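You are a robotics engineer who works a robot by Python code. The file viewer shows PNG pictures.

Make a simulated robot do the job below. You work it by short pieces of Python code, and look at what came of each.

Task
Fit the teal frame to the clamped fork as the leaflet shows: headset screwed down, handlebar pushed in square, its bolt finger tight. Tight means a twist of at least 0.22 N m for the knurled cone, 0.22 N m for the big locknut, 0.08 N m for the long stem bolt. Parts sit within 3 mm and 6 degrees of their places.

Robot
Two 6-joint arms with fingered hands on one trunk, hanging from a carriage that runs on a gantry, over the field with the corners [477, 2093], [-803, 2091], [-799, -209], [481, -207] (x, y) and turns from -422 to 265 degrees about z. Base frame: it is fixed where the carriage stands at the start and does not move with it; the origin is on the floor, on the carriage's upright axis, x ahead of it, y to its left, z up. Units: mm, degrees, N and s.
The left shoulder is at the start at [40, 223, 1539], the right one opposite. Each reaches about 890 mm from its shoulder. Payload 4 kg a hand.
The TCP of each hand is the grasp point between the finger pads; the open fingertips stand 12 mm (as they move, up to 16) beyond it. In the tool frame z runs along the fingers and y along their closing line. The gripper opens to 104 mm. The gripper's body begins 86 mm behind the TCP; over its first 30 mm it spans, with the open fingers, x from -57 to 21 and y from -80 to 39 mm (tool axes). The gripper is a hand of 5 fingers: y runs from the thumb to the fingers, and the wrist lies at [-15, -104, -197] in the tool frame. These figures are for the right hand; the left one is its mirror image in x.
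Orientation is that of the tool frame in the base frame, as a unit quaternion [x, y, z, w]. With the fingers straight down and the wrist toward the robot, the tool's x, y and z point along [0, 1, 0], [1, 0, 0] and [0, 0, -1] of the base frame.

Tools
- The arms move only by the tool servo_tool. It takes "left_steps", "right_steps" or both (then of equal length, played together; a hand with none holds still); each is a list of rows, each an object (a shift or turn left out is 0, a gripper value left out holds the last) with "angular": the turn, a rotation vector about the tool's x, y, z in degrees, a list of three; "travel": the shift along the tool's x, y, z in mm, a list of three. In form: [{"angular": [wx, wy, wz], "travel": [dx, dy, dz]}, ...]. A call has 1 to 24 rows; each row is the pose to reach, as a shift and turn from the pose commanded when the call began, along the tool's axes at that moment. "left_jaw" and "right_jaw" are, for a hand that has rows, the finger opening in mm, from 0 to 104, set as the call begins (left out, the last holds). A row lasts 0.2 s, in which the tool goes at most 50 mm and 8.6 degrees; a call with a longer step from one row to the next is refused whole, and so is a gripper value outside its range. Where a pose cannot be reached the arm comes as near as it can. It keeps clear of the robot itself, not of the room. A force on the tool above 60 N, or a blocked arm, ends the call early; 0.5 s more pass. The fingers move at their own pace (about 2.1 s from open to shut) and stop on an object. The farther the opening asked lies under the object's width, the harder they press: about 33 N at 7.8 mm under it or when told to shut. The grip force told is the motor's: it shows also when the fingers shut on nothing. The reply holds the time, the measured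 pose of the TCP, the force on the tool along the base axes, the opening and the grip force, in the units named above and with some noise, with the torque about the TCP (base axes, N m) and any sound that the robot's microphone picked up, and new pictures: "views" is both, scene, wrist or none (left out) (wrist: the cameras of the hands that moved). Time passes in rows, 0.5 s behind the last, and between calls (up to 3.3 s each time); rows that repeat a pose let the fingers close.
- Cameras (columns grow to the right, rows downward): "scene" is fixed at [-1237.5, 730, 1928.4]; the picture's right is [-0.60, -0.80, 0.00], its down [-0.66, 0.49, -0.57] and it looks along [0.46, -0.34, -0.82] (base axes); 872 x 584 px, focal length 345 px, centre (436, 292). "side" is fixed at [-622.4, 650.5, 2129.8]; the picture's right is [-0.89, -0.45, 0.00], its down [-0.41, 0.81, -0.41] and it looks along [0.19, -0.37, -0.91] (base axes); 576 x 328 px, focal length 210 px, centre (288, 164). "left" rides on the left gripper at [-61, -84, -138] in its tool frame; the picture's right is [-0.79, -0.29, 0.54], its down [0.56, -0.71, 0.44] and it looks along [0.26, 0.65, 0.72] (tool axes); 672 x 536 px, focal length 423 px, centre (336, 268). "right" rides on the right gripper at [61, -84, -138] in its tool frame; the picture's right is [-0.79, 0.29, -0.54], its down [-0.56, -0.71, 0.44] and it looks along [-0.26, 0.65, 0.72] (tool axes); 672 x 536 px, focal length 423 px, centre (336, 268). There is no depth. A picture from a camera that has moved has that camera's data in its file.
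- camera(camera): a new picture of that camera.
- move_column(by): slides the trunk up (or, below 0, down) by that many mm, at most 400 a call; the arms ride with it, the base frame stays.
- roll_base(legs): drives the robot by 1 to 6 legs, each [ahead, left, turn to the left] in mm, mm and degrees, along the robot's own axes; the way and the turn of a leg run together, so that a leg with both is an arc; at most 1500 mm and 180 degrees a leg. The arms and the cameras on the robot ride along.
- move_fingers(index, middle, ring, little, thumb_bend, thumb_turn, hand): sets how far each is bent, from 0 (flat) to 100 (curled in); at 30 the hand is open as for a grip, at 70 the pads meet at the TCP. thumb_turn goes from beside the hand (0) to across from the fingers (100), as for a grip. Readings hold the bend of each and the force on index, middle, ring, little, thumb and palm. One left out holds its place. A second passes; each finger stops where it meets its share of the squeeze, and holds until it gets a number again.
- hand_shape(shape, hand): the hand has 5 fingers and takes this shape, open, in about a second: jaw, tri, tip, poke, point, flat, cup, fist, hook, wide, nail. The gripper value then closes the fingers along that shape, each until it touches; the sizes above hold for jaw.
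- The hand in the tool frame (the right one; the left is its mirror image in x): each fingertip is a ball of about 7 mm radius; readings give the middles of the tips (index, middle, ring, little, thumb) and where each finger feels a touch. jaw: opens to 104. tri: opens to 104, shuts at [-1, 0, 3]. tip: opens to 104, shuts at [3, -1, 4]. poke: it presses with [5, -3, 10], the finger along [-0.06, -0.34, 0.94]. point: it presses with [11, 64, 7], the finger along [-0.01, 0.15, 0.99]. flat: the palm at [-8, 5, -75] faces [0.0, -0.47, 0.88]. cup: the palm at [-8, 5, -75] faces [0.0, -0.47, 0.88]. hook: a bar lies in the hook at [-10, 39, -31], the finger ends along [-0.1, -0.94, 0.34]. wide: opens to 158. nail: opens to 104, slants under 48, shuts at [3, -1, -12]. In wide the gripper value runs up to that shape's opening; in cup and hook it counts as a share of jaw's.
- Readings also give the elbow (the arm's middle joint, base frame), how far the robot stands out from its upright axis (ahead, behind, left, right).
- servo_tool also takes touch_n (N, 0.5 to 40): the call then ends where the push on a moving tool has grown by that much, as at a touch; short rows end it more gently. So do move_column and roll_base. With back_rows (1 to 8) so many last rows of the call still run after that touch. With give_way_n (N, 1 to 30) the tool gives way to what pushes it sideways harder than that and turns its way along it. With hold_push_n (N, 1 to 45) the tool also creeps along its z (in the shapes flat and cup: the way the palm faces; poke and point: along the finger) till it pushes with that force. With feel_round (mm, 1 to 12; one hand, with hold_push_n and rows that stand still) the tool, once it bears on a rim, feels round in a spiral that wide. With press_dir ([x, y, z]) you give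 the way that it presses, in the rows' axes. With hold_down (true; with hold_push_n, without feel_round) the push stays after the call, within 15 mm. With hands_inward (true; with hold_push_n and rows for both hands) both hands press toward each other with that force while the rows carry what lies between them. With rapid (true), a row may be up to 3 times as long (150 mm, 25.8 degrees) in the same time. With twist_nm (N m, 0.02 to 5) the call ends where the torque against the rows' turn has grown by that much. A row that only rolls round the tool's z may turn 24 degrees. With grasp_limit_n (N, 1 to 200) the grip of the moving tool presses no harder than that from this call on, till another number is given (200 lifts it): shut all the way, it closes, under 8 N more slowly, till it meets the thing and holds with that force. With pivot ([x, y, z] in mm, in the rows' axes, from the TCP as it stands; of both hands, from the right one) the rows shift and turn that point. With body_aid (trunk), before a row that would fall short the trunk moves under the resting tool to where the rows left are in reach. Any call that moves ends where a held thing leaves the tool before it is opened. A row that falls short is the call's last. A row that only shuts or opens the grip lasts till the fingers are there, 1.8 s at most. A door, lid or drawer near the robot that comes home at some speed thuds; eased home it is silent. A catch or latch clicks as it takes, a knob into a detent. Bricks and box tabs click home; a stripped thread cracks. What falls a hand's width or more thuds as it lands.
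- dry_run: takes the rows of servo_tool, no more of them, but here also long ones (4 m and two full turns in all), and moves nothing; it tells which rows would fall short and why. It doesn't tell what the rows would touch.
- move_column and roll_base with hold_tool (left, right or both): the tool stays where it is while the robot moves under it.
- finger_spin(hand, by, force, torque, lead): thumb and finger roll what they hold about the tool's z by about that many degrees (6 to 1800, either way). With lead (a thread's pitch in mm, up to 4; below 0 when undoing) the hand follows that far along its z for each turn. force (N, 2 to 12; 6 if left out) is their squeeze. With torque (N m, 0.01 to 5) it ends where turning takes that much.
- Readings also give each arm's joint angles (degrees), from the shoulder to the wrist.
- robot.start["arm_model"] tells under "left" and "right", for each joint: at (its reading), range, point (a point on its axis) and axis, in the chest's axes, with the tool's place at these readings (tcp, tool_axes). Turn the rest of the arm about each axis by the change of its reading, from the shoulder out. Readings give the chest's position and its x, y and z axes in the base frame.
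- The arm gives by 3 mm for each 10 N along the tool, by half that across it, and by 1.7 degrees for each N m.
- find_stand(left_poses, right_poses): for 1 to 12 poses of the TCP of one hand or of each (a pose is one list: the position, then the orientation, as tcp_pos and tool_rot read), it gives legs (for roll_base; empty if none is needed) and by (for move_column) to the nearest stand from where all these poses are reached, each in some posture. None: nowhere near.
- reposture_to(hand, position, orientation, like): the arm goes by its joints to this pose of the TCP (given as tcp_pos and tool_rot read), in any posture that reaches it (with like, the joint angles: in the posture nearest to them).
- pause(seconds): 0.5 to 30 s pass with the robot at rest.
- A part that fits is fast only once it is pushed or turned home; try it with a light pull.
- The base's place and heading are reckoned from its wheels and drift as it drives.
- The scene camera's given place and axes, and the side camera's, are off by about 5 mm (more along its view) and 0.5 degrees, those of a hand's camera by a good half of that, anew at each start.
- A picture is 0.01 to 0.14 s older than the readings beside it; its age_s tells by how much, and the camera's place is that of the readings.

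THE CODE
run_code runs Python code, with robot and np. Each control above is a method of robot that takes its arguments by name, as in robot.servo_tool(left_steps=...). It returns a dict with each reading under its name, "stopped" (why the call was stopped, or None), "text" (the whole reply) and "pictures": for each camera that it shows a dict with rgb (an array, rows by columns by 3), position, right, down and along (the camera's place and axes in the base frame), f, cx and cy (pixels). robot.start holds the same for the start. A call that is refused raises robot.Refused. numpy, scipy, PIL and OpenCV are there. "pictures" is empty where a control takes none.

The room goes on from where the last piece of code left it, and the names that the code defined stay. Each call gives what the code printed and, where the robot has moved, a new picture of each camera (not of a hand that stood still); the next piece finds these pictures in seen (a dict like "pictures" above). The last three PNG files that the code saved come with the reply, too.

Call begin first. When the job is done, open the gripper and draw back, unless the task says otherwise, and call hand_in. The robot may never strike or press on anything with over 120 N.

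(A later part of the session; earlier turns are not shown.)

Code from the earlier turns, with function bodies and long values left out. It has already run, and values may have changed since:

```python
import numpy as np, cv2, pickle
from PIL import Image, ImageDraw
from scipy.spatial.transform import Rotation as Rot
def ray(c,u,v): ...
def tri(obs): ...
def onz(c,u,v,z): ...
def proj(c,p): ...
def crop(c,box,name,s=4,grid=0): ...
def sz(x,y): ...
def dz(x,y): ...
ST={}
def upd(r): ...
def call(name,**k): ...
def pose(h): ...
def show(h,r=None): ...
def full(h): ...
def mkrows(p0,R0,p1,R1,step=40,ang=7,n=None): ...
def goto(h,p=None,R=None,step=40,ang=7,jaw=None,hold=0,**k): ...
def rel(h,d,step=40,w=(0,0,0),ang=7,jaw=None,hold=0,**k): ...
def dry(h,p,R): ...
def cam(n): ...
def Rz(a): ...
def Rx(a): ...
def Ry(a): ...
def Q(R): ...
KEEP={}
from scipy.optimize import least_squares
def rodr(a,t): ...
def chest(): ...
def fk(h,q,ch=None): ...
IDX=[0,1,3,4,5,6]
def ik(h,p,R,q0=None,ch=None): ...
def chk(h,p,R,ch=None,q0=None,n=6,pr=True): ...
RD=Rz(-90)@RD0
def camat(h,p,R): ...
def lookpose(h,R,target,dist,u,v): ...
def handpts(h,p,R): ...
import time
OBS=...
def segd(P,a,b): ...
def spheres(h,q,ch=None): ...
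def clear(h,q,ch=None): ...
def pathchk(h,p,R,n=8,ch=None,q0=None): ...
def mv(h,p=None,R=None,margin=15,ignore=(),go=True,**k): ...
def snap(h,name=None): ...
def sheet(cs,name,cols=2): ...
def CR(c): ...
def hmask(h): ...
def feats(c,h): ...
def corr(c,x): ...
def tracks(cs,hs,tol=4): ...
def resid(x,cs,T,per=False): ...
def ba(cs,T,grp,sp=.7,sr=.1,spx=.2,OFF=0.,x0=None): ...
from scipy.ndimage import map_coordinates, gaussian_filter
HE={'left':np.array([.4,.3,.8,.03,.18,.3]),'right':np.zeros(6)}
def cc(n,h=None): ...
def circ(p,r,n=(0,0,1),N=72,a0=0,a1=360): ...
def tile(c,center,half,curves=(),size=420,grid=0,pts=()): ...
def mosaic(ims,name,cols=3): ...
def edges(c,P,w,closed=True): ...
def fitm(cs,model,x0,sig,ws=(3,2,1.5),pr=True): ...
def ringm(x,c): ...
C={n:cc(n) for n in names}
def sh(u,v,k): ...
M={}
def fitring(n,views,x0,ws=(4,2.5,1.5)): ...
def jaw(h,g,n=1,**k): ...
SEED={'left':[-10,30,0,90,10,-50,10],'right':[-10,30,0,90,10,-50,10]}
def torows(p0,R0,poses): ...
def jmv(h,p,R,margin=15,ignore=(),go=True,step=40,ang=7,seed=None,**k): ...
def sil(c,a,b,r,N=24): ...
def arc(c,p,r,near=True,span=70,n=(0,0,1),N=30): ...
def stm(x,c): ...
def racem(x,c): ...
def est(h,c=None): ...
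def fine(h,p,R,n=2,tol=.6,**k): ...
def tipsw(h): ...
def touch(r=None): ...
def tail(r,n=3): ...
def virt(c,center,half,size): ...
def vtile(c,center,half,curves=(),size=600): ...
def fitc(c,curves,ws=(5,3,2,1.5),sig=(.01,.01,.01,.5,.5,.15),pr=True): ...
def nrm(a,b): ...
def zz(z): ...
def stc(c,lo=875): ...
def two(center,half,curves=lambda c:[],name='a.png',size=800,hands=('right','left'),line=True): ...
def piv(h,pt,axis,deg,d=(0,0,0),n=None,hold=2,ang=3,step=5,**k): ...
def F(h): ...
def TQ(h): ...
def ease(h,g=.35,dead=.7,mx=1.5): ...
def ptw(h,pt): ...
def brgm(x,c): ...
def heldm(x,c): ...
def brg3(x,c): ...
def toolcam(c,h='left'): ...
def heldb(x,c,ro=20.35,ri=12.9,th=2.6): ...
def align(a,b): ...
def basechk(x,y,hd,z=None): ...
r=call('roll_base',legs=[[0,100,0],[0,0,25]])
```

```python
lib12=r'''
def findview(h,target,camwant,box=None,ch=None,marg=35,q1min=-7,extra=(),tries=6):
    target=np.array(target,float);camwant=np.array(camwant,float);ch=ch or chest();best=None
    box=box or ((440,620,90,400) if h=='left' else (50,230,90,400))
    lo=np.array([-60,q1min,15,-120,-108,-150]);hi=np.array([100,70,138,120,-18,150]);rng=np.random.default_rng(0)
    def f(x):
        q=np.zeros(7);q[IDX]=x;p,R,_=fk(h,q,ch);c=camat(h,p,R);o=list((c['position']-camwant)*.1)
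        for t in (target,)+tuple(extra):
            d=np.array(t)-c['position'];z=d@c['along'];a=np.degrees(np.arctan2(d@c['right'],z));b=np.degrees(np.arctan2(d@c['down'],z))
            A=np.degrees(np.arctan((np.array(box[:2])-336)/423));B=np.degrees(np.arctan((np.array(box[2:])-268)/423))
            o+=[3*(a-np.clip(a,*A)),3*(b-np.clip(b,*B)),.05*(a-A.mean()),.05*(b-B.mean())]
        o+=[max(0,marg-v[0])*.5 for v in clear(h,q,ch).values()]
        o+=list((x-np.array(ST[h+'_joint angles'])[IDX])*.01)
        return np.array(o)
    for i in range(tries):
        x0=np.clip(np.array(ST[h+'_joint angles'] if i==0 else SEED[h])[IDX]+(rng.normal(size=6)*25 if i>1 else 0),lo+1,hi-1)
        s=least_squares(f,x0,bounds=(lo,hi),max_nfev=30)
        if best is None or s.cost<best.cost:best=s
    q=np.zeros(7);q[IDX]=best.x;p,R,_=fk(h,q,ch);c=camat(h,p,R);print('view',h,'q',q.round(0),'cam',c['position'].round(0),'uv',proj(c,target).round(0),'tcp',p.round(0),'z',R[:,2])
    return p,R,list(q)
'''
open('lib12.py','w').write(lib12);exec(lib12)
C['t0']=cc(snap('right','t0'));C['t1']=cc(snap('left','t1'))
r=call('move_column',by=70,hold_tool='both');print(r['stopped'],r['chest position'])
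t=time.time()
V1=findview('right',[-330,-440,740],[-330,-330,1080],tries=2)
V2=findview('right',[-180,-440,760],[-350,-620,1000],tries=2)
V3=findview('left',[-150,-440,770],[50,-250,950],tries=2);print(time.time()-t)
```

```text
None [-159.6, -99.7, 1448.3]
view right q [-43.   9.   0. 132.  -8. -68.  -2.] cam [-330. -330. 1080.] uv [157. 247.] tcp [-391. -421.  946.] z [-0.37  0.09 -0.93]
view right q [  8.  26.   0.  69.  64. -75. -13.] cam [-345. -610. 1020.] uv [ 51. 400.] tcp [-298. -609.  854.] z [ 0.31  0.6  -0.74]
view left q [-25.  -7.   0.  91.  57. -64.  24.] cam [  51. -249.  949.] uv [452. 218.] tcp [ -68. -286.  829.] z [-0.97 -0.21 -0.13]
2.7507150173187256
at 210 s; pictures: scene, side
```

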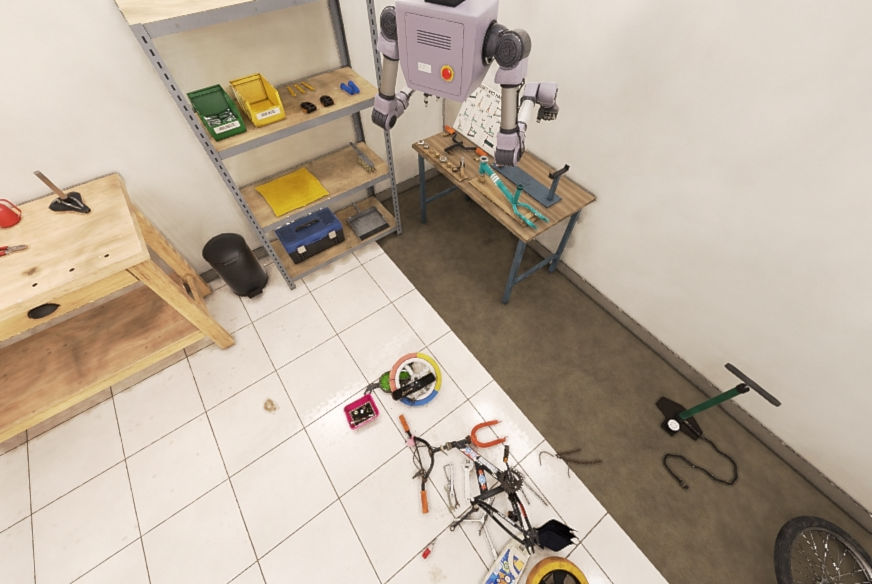

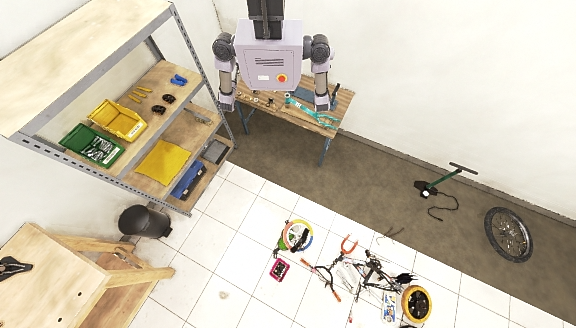

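```python
def gov(h,V,name,**k):
    jmv(h,V[0],V[1],seed=V[2],**k);call('pause',seconds=.5);C[name]=cc(snap(h,name))
gov('right',V1,'t2')
V4=findview('right',[-280,-440,750],[-330,-150,900],tries=3,q1min=0,extra=([-100,-440,780],),box=(40,270,60,420))
gov('right',V4,'t3')
V3=findview('left',[-130,-440,770],[90,-230,1000],tries=3,q1min=0,extra=([-38,-632,950],),box=(400,640,60,400))
gov('left',V3,'t4')
sheet([KEEP[n] for n in('t2','t3','t4')],'a.png')
```

```text
view right q [-53.   1.   0. 116.  19. -19. -49.] cam [-350. -225.  954.] uv [272. 302.] tcp [-334. -364.  851.] z [-0.12 -0.31 -0.94]
view left q [-23.   4.   0. 105.  64. -49. -32.] cam [  90. -230. 1000.] uv [579. 355.] tcp [  70. -350.  878.] z [-0.6  -0.29 -0.74]
at 217 s; pictures: scene, right, left, side, a.png
```

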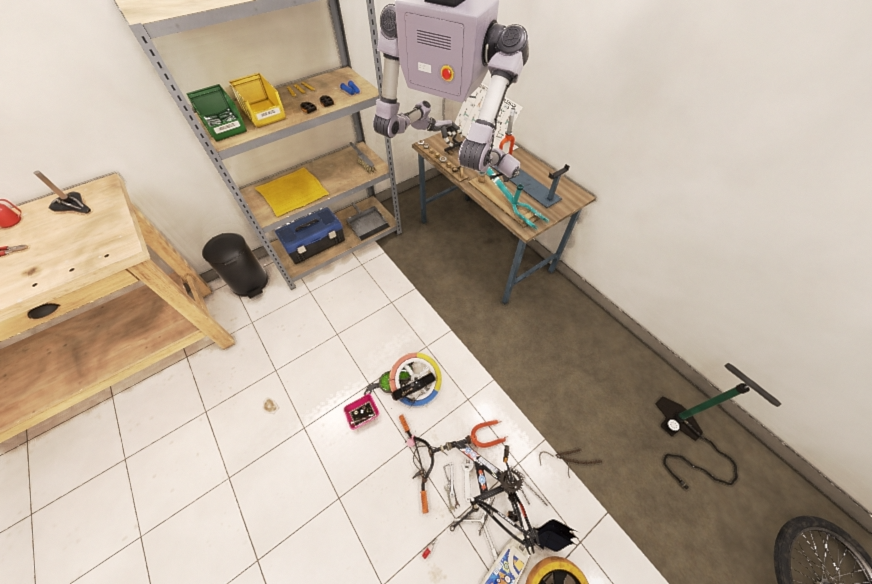

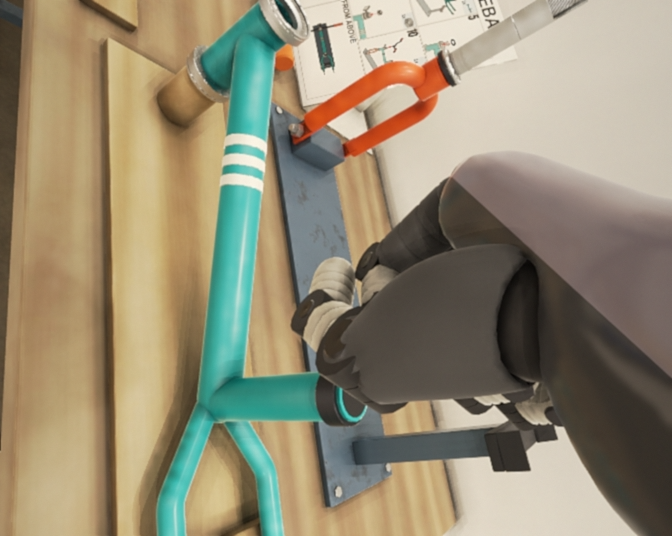

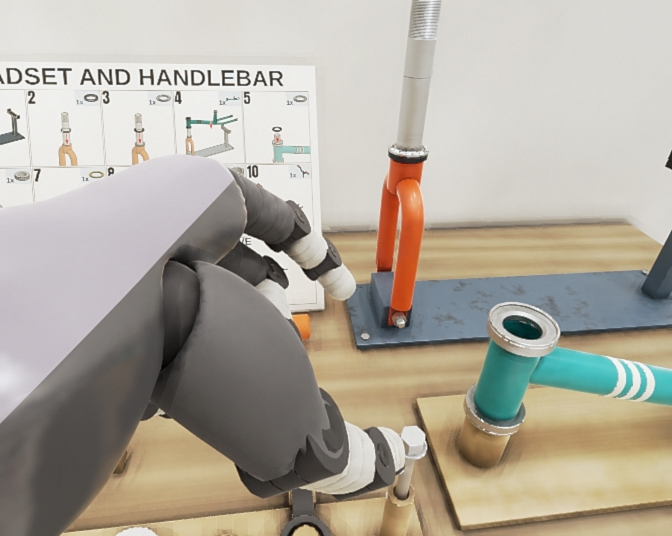

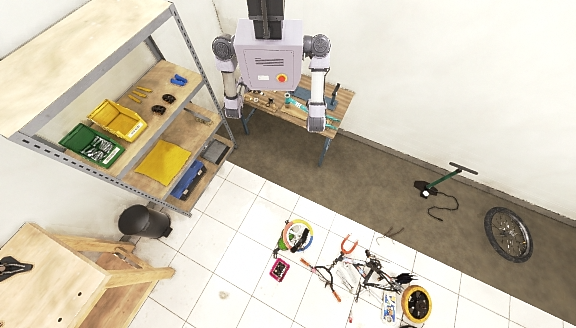

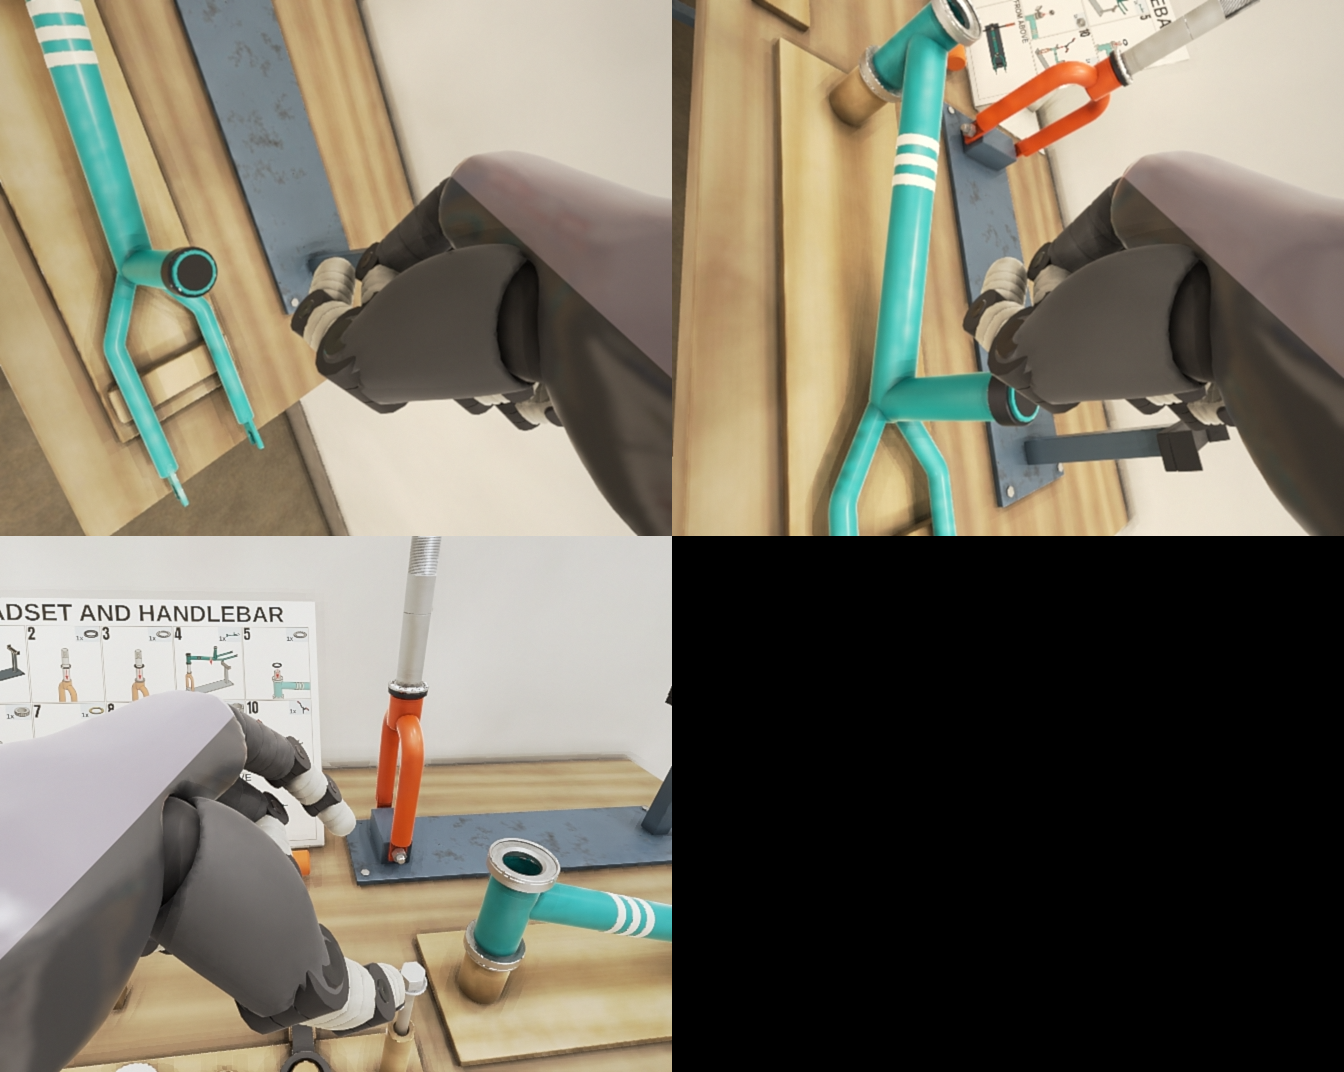

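```python
print('plate bolt',tri([(C['t4'],365.5,336.5),(C['t3'],279,109)]),'was 0.4,-583.7,666.9')
print('brg',tri([(C['t4'],408,151),(C['t3'],452,66),(C['t0'],68,136)]))
print('head top',tri([(C['t4'],524,325),(C['t3'],287,16),(C['s1'],479,354)]))
print('seat top',tri([(C['t2'],193,271),(C['t3'],351,402),(C['s1'],507,106)]))
print('junction',tri([(C['t2'],130,270),(C['t3'],215,405),(C['s1'],533,180)]))
print('stripe mid',tri([(C['t4'],632,379),(C['t3'],244,161),(C['s1'],511,271),(C['t2'],66,33)]))
print('stay ends',tri([(C['t2'],184,504),(C['s1'],571,57)]),tri([(C['t2'],261,447),(C['s1'],510,77)]))
print('rest lips',tri([(C['s1'],387,77),(C['s2'],42,219)]),tri([(C['s1'],318,104),(C['s2'],141,136)]))
def frm(x,c):
    ht=x[:3];hb=np.r_[x[3:5],x[5]];ax=(ht-hb)/np.linalg.norm(ht-hb)
    a=np.array([-115,x[6],x[7]]);b=np.array([-320,x[8],x[9]])
    o=sil(c,a,b,x[10],40)+[arc(c,ht,x[11],False,85,n=ax),arc(c,ht,x[12],True,70,n=ax),arc(c,hb,x[11],True,70,n=ax)]
    o+=sil(c,hb+ax*12,hb+ax*40,x[13],12)
    return o
x0=[-78,-434,810,-78,-434,715,-435,770,-440,722,16,25,14,18]
cs=[C[n] for n in('t2','t3','t4','s1')]
mosaic([vtile(c,[-170,-436,760],150,frm(np.array(x0,float),c),700) for c in cs],'a.png',2)
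```

```text
plate bolt (array([  -1.68, -578.98,  673.04]), array([0.53, 0.53])) was 0.4,-583.7,666.9
brg (array([ -40.26, -628.68,  872.17]), array([1.14, 1.23, 0.75]))
head top (array([ -75.67, -432.26,  809.89]), array([1.72, 0.95, 2.23]))
seat top (array([-353.95, -433.17,  806.75]), array([2.19, 2.53, 0.45]))
junction (array([-342.49, -429.68,  693.09]), array([4.16, 0.95, 3.99]))
stripe mid (array([-177.75, -427.51,  755.4 ]), array([3.41, 2.5 , 2.53, 2.79]))
stay ends (array([-549.33, -392.87,  696.19]), array([1.86, 1.86])) (array([-549.69, -475.01,  696.64]), array([1.17, 1.17]))
rest lips (array([-400.29, -565.02,  864.24]), array([2.79, 2.79])) (array([-401.78, -676.24,  865.82]), array([3.31, 3.31]))
at 217 s; pictures: a.png
```

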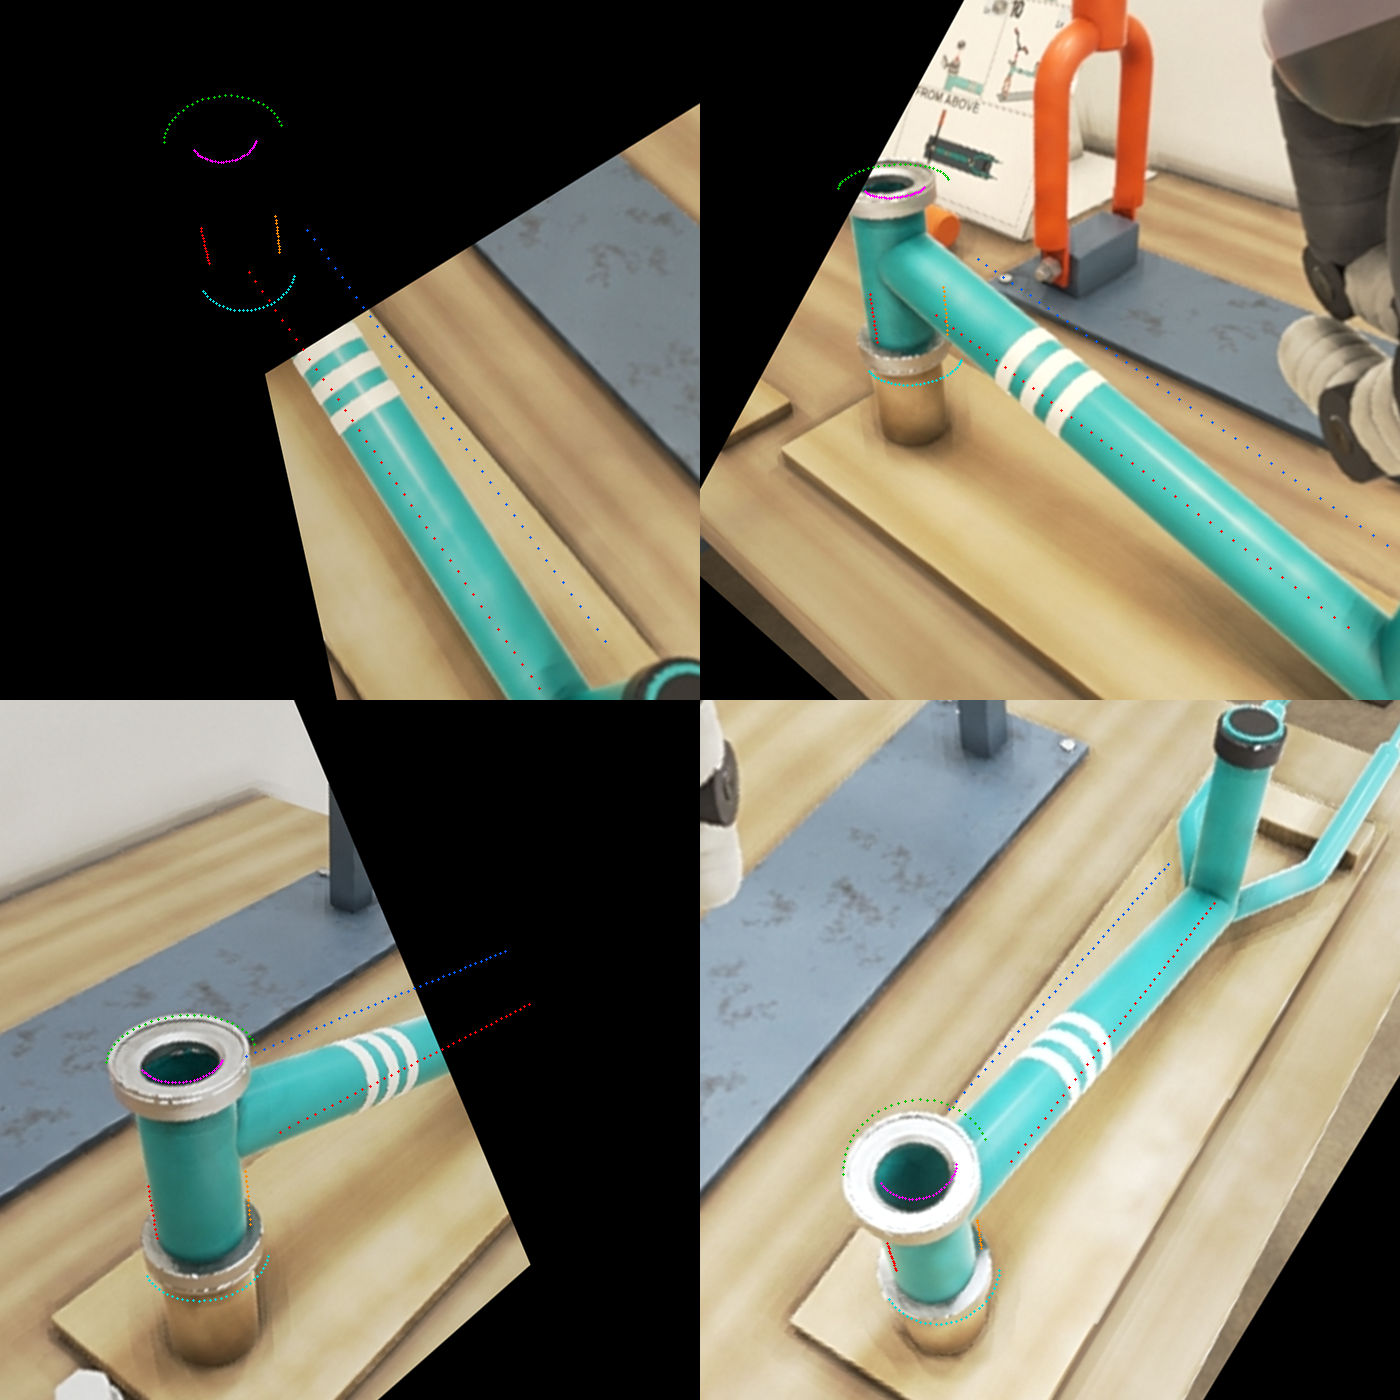

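```python
def blob(c,p,rad=4.0,w=9):
    uv=proj(c,p);dep=(np.array(p)-c['position'])@c['along']
    if dep<50 or not(8<uv[0]<664 and 8<uv[1]<528) or hmask(c.get('hand','left'))[int(uv[1]),int(uv[0])]==0: return None
    r=rad*423/dep;g=c['rgb'][...,0].astype(float);G=gaussian_filter(g,r*.6)-gaussian_filter(g,r*1.6)
    x0,y0=int(uv[0]),int(uv[1]);W=G[max(0,y0-w):y0+w+1,max(0,x0-w):x0+w+1];j=np.unravel_index(W.argmax(),W.shape);y,x=j[0]+max(0,y0-w),j[1]+max(0,x0-w)
    if W.max()<15 or not(1<x<670 and 1<y<534): return None
    dx=.5*(G[y,x-1]-G[y,x+1])/(G[y,x-1]-2*G[y,x]+G[y,x+1]);dy=.5*(G[y-1,x]-G[y+1,x])/(G[y-1,x]-2*G[y,x]+G[y+1,x])
    return np.array([x+dx,y+dy])
print(tri([(C['c0'],545.5,397.5),(C['b2'],466,196),(C['c1'],522,394),(C['b4'],361,180)]))
for n in('s0','a1','r4'):C[n]=cc(n)
print(tri([(C['s0'],540,161),(C['s1'],387,176),(C['c1'],662,75)]),tri([(C['s0'],620,186),(C['s1'],439,162.5)]))
```

```text
(array([   0.2 , -681.13,  667.85]), array([0.55, 0.37, 0.49, 0.38]))
(array([-435.06, -679.98,  670.41]), array([0.94, 1.2 , 1.63])) (array([-432.2 , -581.67,  672.99]), array([0.49, 0.49]))
at 217 s; pictures: none, as the robot has not moved
```

```python
B0=np.array([[.4,-583.7,667.3],[.2,-681.1,667.3],[-437,-583,667.3],[-437,-681,667.3]])
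old=['c0','c1','c2','c6','b1','b2','b3','b4','r4','h1','s0','s1','s3','f0','f1','f3','s2'];new=['t0','t2','t3','t4']
obs=[];ims=[]
for n in old+new:
    c=cc(n);c['hand']=KEEP[n].get('hand','left')
    for k in range(4):
        uv=blob(c,B0[k],w=7)
        if uv is not None:
            obs.append((n,k,uv));im=crop(c,(int(uv[0])-12,int(uv[1])-12,int(uv[0])+13,int(uv[1])+13),None,5);d=ImageDraw.Draw(im);X,Y=(uv-np.floor(uv)+12.5)*5;d.ellipse([X-2,Y-2,X+2,Y+2],fill=(255,0,0));d.text((2,2),'%d %s %d'%(len(obs)-1,n,k),fill=(255,0,0));ims.append(im)
mosaic(ims,'a.png',10)
```

```text
at 217 s; pictures: a.png
```

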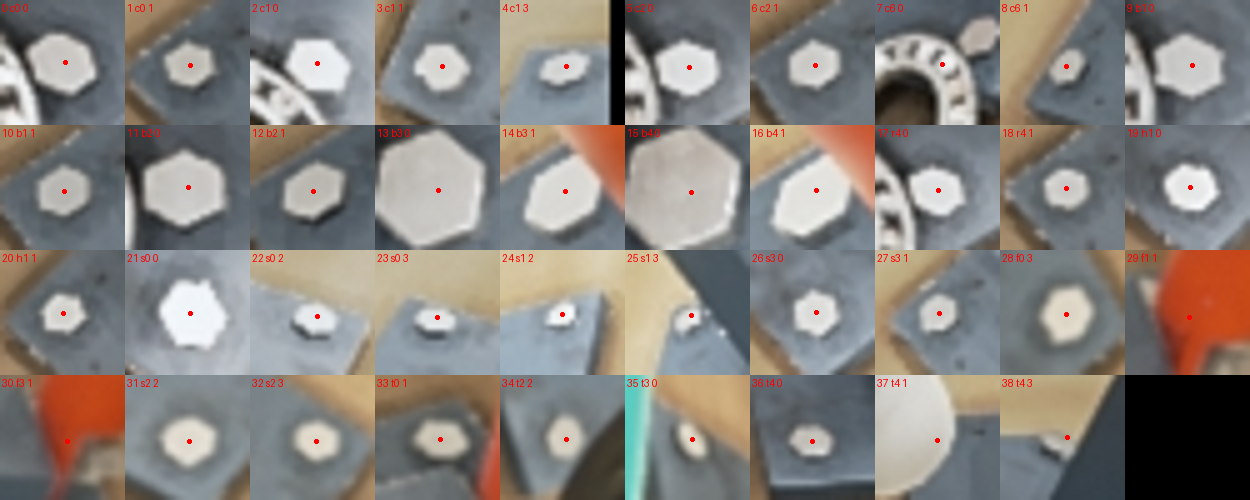

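```python
good=[o for i,o in enumerate(obs) if i not in(7,14,16,25,29,30,37,38)]+[('t3',2,np.array([338.3,492.0]))]
simg=['c0','c1','r4','h1','s3','s0','f1','f3','a1','t0','t3','t4']
imgs=sorted(set([o[0] for o in good]+simg+['t1','c5','q0','r1']));new=['t0','t1','t2','t3','t4']
def shiftcam(c,s):
    o=dict(c);Rr=Rz(s[2]);c0=np.array([-160,-100,0.]);o['position']=Rr@(np.array(c['position'])-c0)+c0+[s[0],s[1],0]
    for k in('right','down','along'):o[k]=Rr@np.array(c[k])
    return o
for n in imgs: KEEP[n]['_g']=gaussian_filter(KEEP[n]['rgb'].astype(float),(.6,.6,0))
def unpack(x):
    cams={}
    for i,n in enumerate(imgs):
        h=KEEP[n].get('hand','left');c=corr(KEEP[n],(x[:6] if h=='left' else x[6:12])+x[42+6*i:48+6*i])
        cams[n]=shiftcam(c,x[12:15]) if n in new else c
    return cams,x[15:27].reshape(4,3),x[27:30]
def curves(n,c,x):
    o=[];s=x[27:30];f=lambda z:np.array([s[0],s[1],z])
    if n in simg: o+=sil(c,f(885),f(960),12.65,20)+[arc(c,s,11.2,False,60,N=12),arc(c,s,11.2,True,60,N=12)]
    if n in('t1','c5','q0','c6','r1'): o+=[circ(x[30:33],x[33],N=24),circ(x[30:33],x[34],N=24)]
    if n in('t1','c6','q0'): o+=[arc(c,x[35:38],x[38],False,90,N=16),arc(c,x[35:38],x[39],True,90,N=16)]
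    return o
x0=np.r_[HE['left'],np.zeros(6),0,0,0,B0.ravel(),-38.4,-631,999,M['wash'],M['cone'],0,0,np.zeros(6*len(imgs))]
sig=np.r_[[1,1,1,.15,.15,.15],[3,3,3,.3,.3,.3],5,5,.5,[10]*15,[3]*10,1,1,[.6,.6,.6,.08,.08,.08]*len(imgs)];x=x0.copy();t=time.time()
for w in(0,5,3,2):
    cams,_,_=unpack(x);E={n:[edges(cams[n],P,w,False) for P in curves(n,cams[n],x)] for n in imgs} if w else None
    def fun(x):
        cams,B,s=unpack(x);o=[(x-x0)/sig]+[(proj(cams[n],B[k])-uv)/.4 for n,k,uv in good]
        if E:
            for n in imgs:
                for P,(q,nn,ok) in zip(curves(n,cams[n],x),E[n]): e=(((proj(cams[n],P)-q)*nn).sum(1))[ok]/.8;o.append(np.sign(e)*np.sqrt(np.log1p(e*e)))
        return np.concatenate(o)
    s=least_squares(fun,x,x_scale=sig,max_nfev=6);x=s.x;print(w,round(s.cost),round(time.time()-t))
sd=np.sqrt(np.diag(np.linalg.inv(s.jac.T@s.jac)))
print('L',x[:6],sd[:6]);print('R',x[6:12],sd[6:12]);print('shift',x[12:15],sd[12:15]);print(x[15:27].reshape(4,3),x[27:30],sd[27:30],x[30:40]);print(np.abs(x[42:].reshape(-1,6)).max(0))
XB=x.copy()
```

```text
0 14 3
5 203 29
3 138 54
2 105 76
L [-1.23  0.18  0.2   0.09  0.24  0.22] [0.51 0.59 0.54 0.06 0.06 0.06]
R [-1.48 -0.76  1.84  0.02  0.31 -0.12] [0.92 1.05 0.9  0.13 0.1  0.08]
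shift [ 0.55  0.17 -0.  ] [1.04 0.64 0.11]
[[   0.53 -583.51  669.88]
 [   0.98 -681.41  670.1 ]
 [-438.62 -584.42  670.36]
 [-438.13 -682.03  670.18]] [ -37.79 -632.46  999.2 ] [0.52 0.49 0.65] [ 257.38 -366.63  678.64   18.4    13.42  199.52 -366.53  688.61   21.09   12.6 ]
[0.67 1.19 1.33 0.08 0.08 0.04]
at 217 s; pictures: none, as the robot has not moved
```

```python
HE['left']=XB[:6].copy();HE['right']=XB[6:12].copy()
for n in list(C): C[n]=cc(n)
STEER=np.array([-38.2,-632.5,999.2])
print('head top',tri([(C['t4'],524,325),(C['t3'],287,16),(C['s1'],479,354)]))
print('seat top',tri([(C['t2'],193,271),(C['t3'],351,402),(C['s1'],507,106)]))
print('junction',tri([(C['t2'],130,270),(C['t3'],215,405),(C['s1'],533,180)]))
print('stripe mid',tri([(C['t4'],632,379),(C['t3'],244,161),(C['s1'],511,271),(C['t2'],66,33)]))
print('stay ends',tri([(C['t2'],184,504),(C['s1'],571,57)]),tri([(C['t2'],261,447),(C['s1'],510,77)]))
cs=[C[n] for n in('t2','t3','t4','s1')]
xf=fitm(cs,frm,[-75.5,-432,809,-75.5,-432,717,-432,765,-432,703,16,24.5,14,17.5],[4,4,4,4,4,6,5,8,5,8,2,2,2,2],(8,5,3,2,1.5))
mosaic([vtile(c,[-170,-436,760],150,frm(xf,c),700) for c in cs],'a.png',2)
```

```text
head top (array([ -75.62, -433.16,  809.69]), array([1.51, 0.7 , 1.66]))
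seat top (array([-353.28, -433.32,  808.05]), array([1.91, 1.69, 0.57]))
junction (array([-342.05, -430.16,  695.16]), array([3.38, 0.53, 3.81]))
stripe mid (array([-178.16, -428.32,  755.48]), array([3.25, 3.09, 2.72, 2.89]))
stay ends (array([-545.85, -393.49,  701.17]), array([1.04, 1.04])) (array([-546.28, -474.76,  701.56]), array([0.71, 0.71]))
fit [ -74.28 -433.05  812.02  -75.03 -433.65  720.02 -431.23  768.36 -431.32  704.31   15.11   23.39   14.53   16.97] res 0.29 583
at 217 s; pictures: a.png
```

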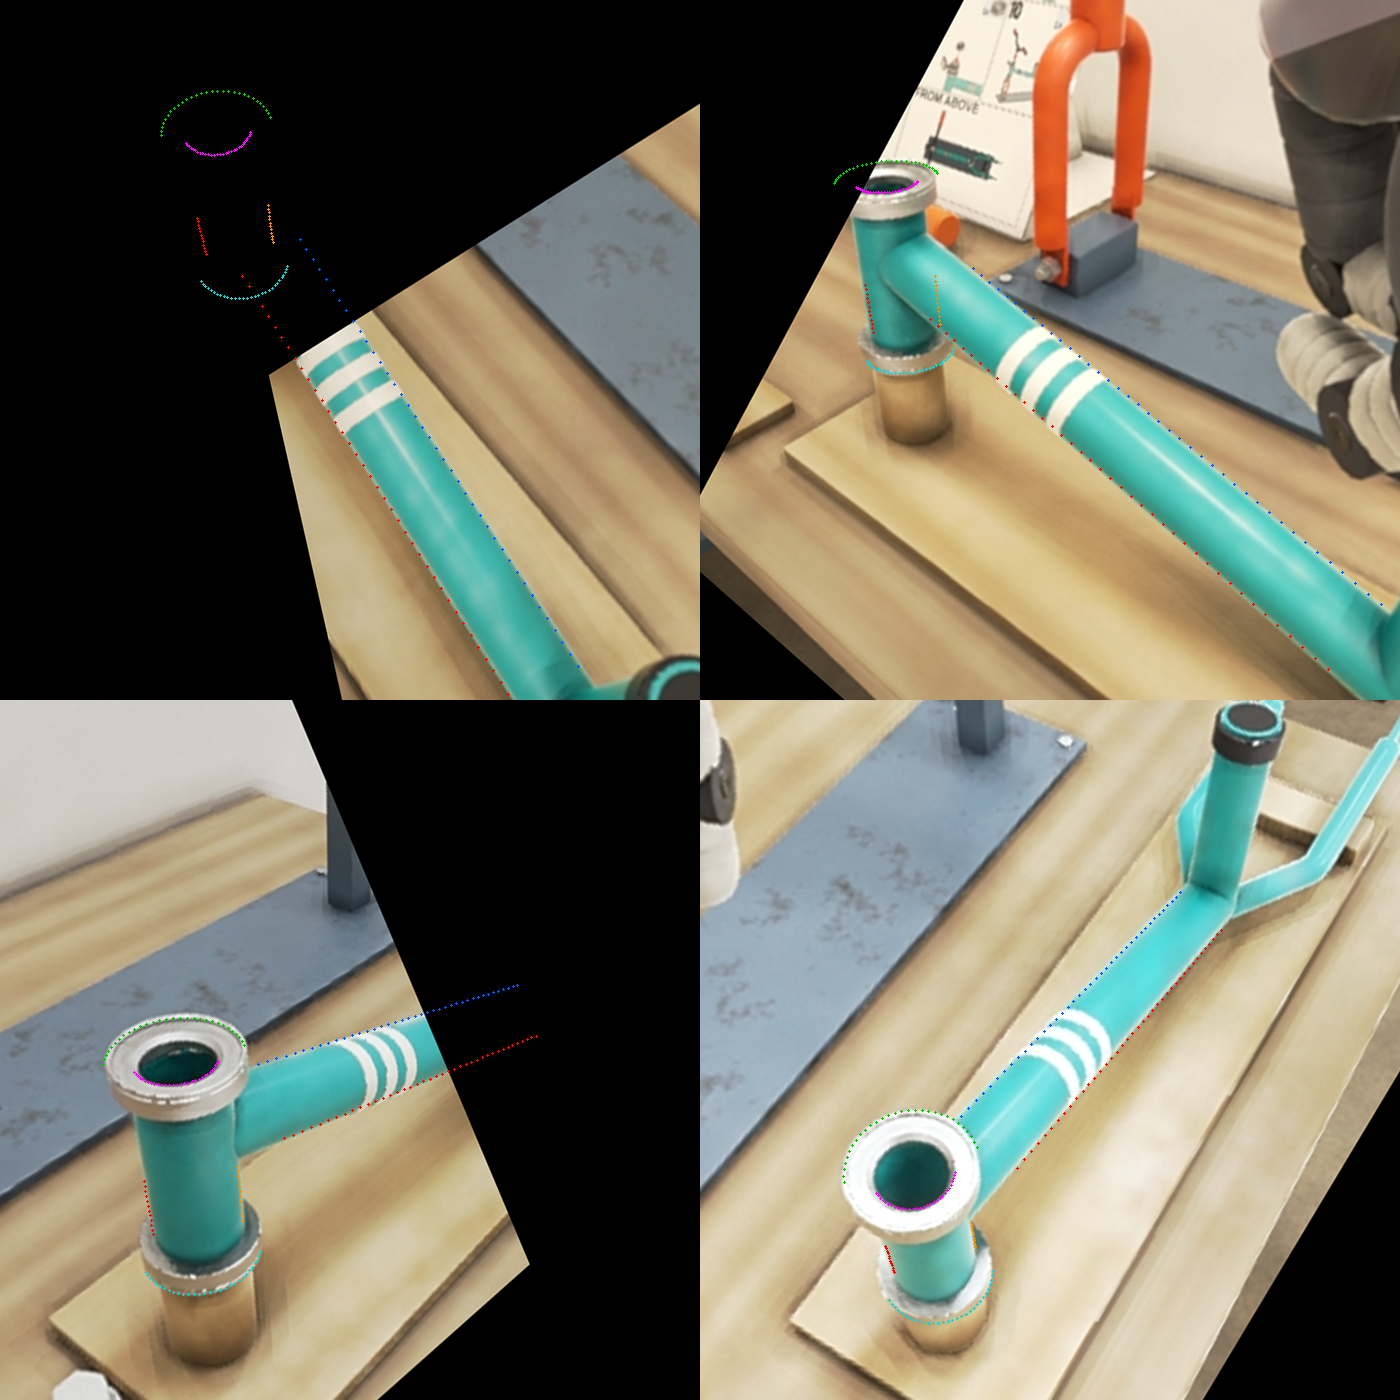

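```python
OBS['head']=([-75,-433,660],[-75,-433,805],24);OBS['tube']=([-75,-432,781],[-340,-432,698],15);OBS['seat']=([-340,-433,698],[-352,-433,800],17);OBS['rest']=([-401,-572,850],[-401,-692,850],20)
tubez=lambda x:768.4+(x+115)*(64.05/205)
RG=RD@Ry(15);G0=np.array([-243,-432.3,tubez(-243)])-RG@np.array([0,0,-3.]);print(G0,RG[:,2])
c0,C0=chest()
for bz in(1380,1420,1450):
    ch=(np.array([c0[0],c0[1],bz]),C0);print(bz)
    for d in[(0,0,0),(0,0,80),(0,-50,200),(0,-80,300),(36,-199,300),(36,-199,152)]:
        q,e=ik('right',G0+d,RG,SEED['right'],ch);print('  ',d,q.round(0),round(e),{k:(round(v[0]),v[1]) for k,v in clear('right',q,ch).items() if v[0]<45})
```

```text
[-242.22 -432.3   725.51] [ 0.26  0.   -0.97]
1380
   (0, 0, 0) [-32.  -9.   0.  94. -17. -23.  35.] 0 {'tube': (0, 4), 'seat': (7, 5)}
   (0, 0, 80) [-37. -13.   0. 114. -11. -37.  24.] 0 {}
   (0, -50, 200) [-30. -13.   0. 134.  -9. -63.  20.] 0 {}
   (0, -80, 300) [-14. -15.   0. 143. -14. -89.  16.] 12 {}
   (36, -199, 300) [  3.  -2.   0. 126.  -5. -90.  27.] 0 {}
   (36, -199, 152) [ -6.  -1.   0. 106.  -5. -61.  30.] 0 {}
1420
   (0, 0, 0) [-28.  -7.   0.  82. -25. -15.  46.] 0 {'tube': (0, 4), 'seat': (7, 5)}
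   (0, 0, 80) [-35. -11.   0. 105. -13. -30.  29.] 0 {}
   (0, -50, 200) [-31. -11.   0. 127.  -9. -56.  23.] 0 {}
   (0, -80, 300) [-21. -10.   0. 141.  -9. -79.  21.] 0 {}
   (36, -199, 300) [ -1.  -2.   0. 122.  -5. -82.  28.] 0 {}
   (36, -199, 152) [ -6.  -1.   0.  99.  -5. -53.  31.] 0 {}
1450
   (0, 0, 0) [-25.  -3.   0.  67. -64.  -5.  90.] 0 {'tube': (0, 4), 'seat': (7, 5)}
   (0, 0, 80) [-33. -10.   0.  97. -15. -25.  33.] 0 {}
   (0, -50, 200) [-31. -10.   0. 121.  -9. -50.  25.] 0 {}
   (0, -80, 300) [-24.  -9.   0. 136.  -8. -72.  22.] 0 {}
   (36, -199, 300) [ -3.  -2.   0. 118.  -5. -76.  28.] 0 {}
   (36, -199, 152) [ -6.  -1.   0.  93.  -6. -48.  31.] 0 {}
at 217 s; pictures: none, as the robot has not moved
```

```python
def drypath(h,poses,n=3):
    p0,R0=pose(h);out=[];a,A=p0,R0
    for p,R in poses:
        w=Rot.from_matrix(R@A.T).as_rotvec()
        for i in range(1,n+1): out.append((a+(p-a)*i/n,Rot.from_rotvec(w*i/n).as_matrix()@A))
        a,A=p,R
    print(robot.dry_run(**{h+'_steps':torows(p0,R0,out)})['text'].split('\n')[0])
jmv('right',G0+[0,-40,190],RG,go=False)
drypath('right',[(G0+d,RG) for d in np.array([(0,-40,190),(0,0,80),(0,0,0),(0,0,80),(0,-50,200),(0,-80,300),(36,-199,300),(36,-199,152)])])
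c0,C0=chest()
for bx,by,bz in[(-120,-70,1390),(-110,-60,1370)]:
    ch=(np.array([bx,by,bz]),C0);print(bx,by,bz)
    for d in[(0,0,0),(0,0,80),(0,-50,200),(0,-80,300),(36,-199,300),(36,-199,152)]:
        q,e=ik('right',G0+d,RG,SEED['right'],ch);print('  ',d,q.round(0),round(e))
    findview('left',zz(1000),[100,-450,1060],ch=ch,tries=2)
findview('left',zz(1000),[100,-450,1060],tries=2)
```

```text
jmv right [-242. -472.  916.] q [-33. -11.   0. 120.  -9. -48.  24.] {} right hand would fall short: row 9 (row 9: the arm would meet the robot's body; short by 5.0 mm and 2.0 degrees; the last pose is in reach with the trunk moved by 50.0 mm; with body_aid the robot looks for a place from which the rows are in reach) zmin 851
right hand would fall short: row 3, 4, 5, 6 (row 3: the arm would meet the robot's body; short by 5.0 mm and 2.0 degrees; another posture of the arm reaches the last pose; with body_aid the robot looks for a place from which the rows are in reach)
-120 -70 1390
   (0, 0, 0) [-30.  -1.   0.  92. -10. -23.  37.] 0
   (0, 0, 80) [-36.  -2.   0. 111.  -7. -36.  32.] 0
   (0, -50, 200) [-31.   5.   0. 131.  -2. -61.  34.] 0
   (0, -80, 300) [-21.  13.   0. 143.   3. -83.  39.] 3
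   (36, -199, 300) [  2.  12.   0. 124.   6. -86.  35.] 0
   (36, -199, 152) [ -5.   8.   0. 102.   3. -58.  32.] 0
view left q [ 14.  -7.   0.  86.  94. -54. -76.] cam [ 127. -442. 1044.] uv [620. 400.] tcp [  91. -611. 1057.] z [-0.58 -0.72 -0.36]
-110 -60 1370
   (0, 0, 0) [-31.   1.   0.  97.  -7. -26.  36.] 0
   (0, 0, 80) [-36.   1.   0. 115.  -5. -40.  33.] 0
   (0, -50, 200) [-30.  10.   0. 134.   0. -65.  38.] 0
   (0, -80, 300) [-18.  20.   0. 143.   7. -86.  44.] 12
   (36, -199, 300) [  3.  17.   0. 125.  10. -88.  38.] 0
   (36, -199, 152) [ -4.  11.   0. 105.   5. -61.  33.] 0
view left q [ 16.  -7.   0.  86.  96. -56. -77.] cam [ 139. -439. 1037.] uv [620. 400.] tcp [  97. -606. 1058.] z [-0.61 -0.72 -0.33]
view left q [ 11.  -7.   0.  82.  69. -53. -43.] cam [ 101. -450. 1060.] uv [522. 276.] tcp [  65. -601.  983.] z [-0.65 -0.45 -0.61]
at 217 s; pictures: scene, side
```

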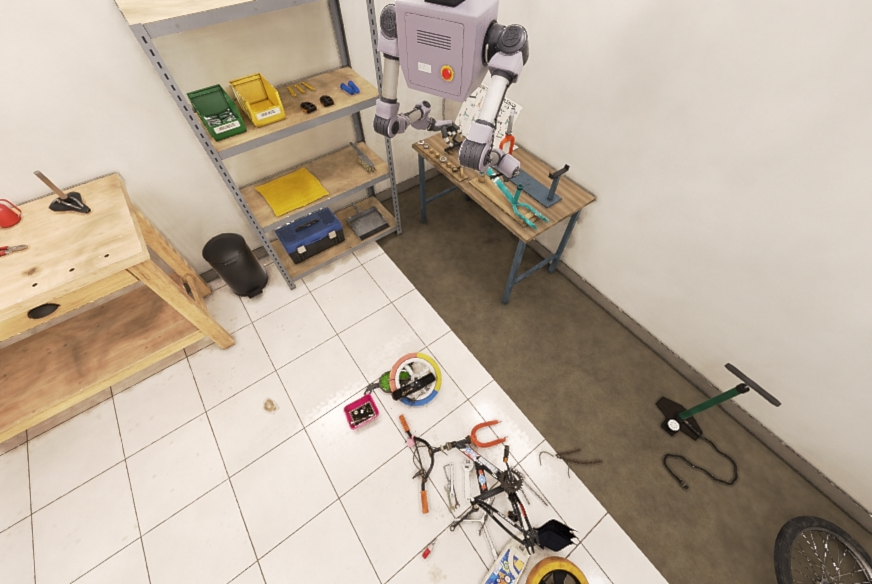

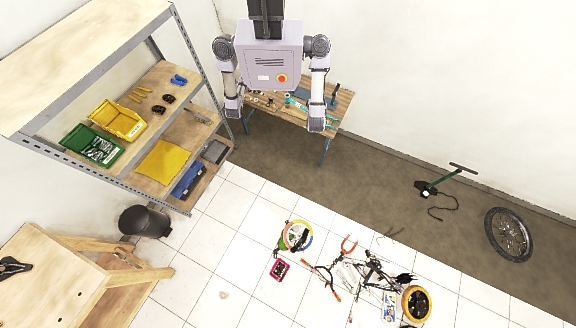

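```python
rel('right',[0,-20,70]);rel('left',[20,0,60])
r=call('roll_base',legs=[[-8,32,0]]);print(r['stopped'],r['robot x, y, heading'],r['chest position'])
r=call('move_column',by=-35);print(r['stopped'],r['chest position'])
call('hand_shape',shape='jaw',hand='right');jaw('right',70,2);full('right')
jmv('right',G0+[15,-10,150],RG)
drypath('right',[(G0+d,RG) for d in np.array([(0,0,80),(0,0,0),(0,0,80),(0,-50,200),(0,-80,300),(36,-199,300),(36,-199,152)])])
call('pause',seconds=.5);C['t5']=cc(snap('right','t5'));C['t6']=cc(snap('left','t6'))
mosaic([vtile(C[n],[-170,-436,760],150,frm(xf,C[n]),800) for n in('t5','t6')],'a.png',2)
```

```text
None [-132.6, -78.9, -65.6] [-133.8, -79.4, 1448.9]
None [-134.2, -81.3, 1416.3]
right p [-309.8 -366.   884.4] F [ 0.   0.5 -0.8] T [-0.02  0.01  0.  ] gap 73.1 grip 0.0 ff [0.0, 0.0, 0.0, 0.0, 0.0, 0.1] stop None
  axes x [ 0.58  0.75 -0.32] y [ 0.8  -0.59  0.09] z [-0.12 -0.31 -0.94] q [-55.8, 3.3, 0.0, 128.5, 11.8, -27.4, -39.4] elbow [-448.7, 24.4, 1196.7]
  tips [[8.8, 42.2, 4.2], [-9.7, 41.9, 4.2], [-30.6, 42.3, 0.7], [-51.2, 41.5, -13.7], [-0.3, -43.3, 4.8]] bend [43.0, 43.0, 43.0, 43.0, 42.0, 99.0]
every row is in reach
at 226 s; pictures: scene, right, left, side, a.png
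```

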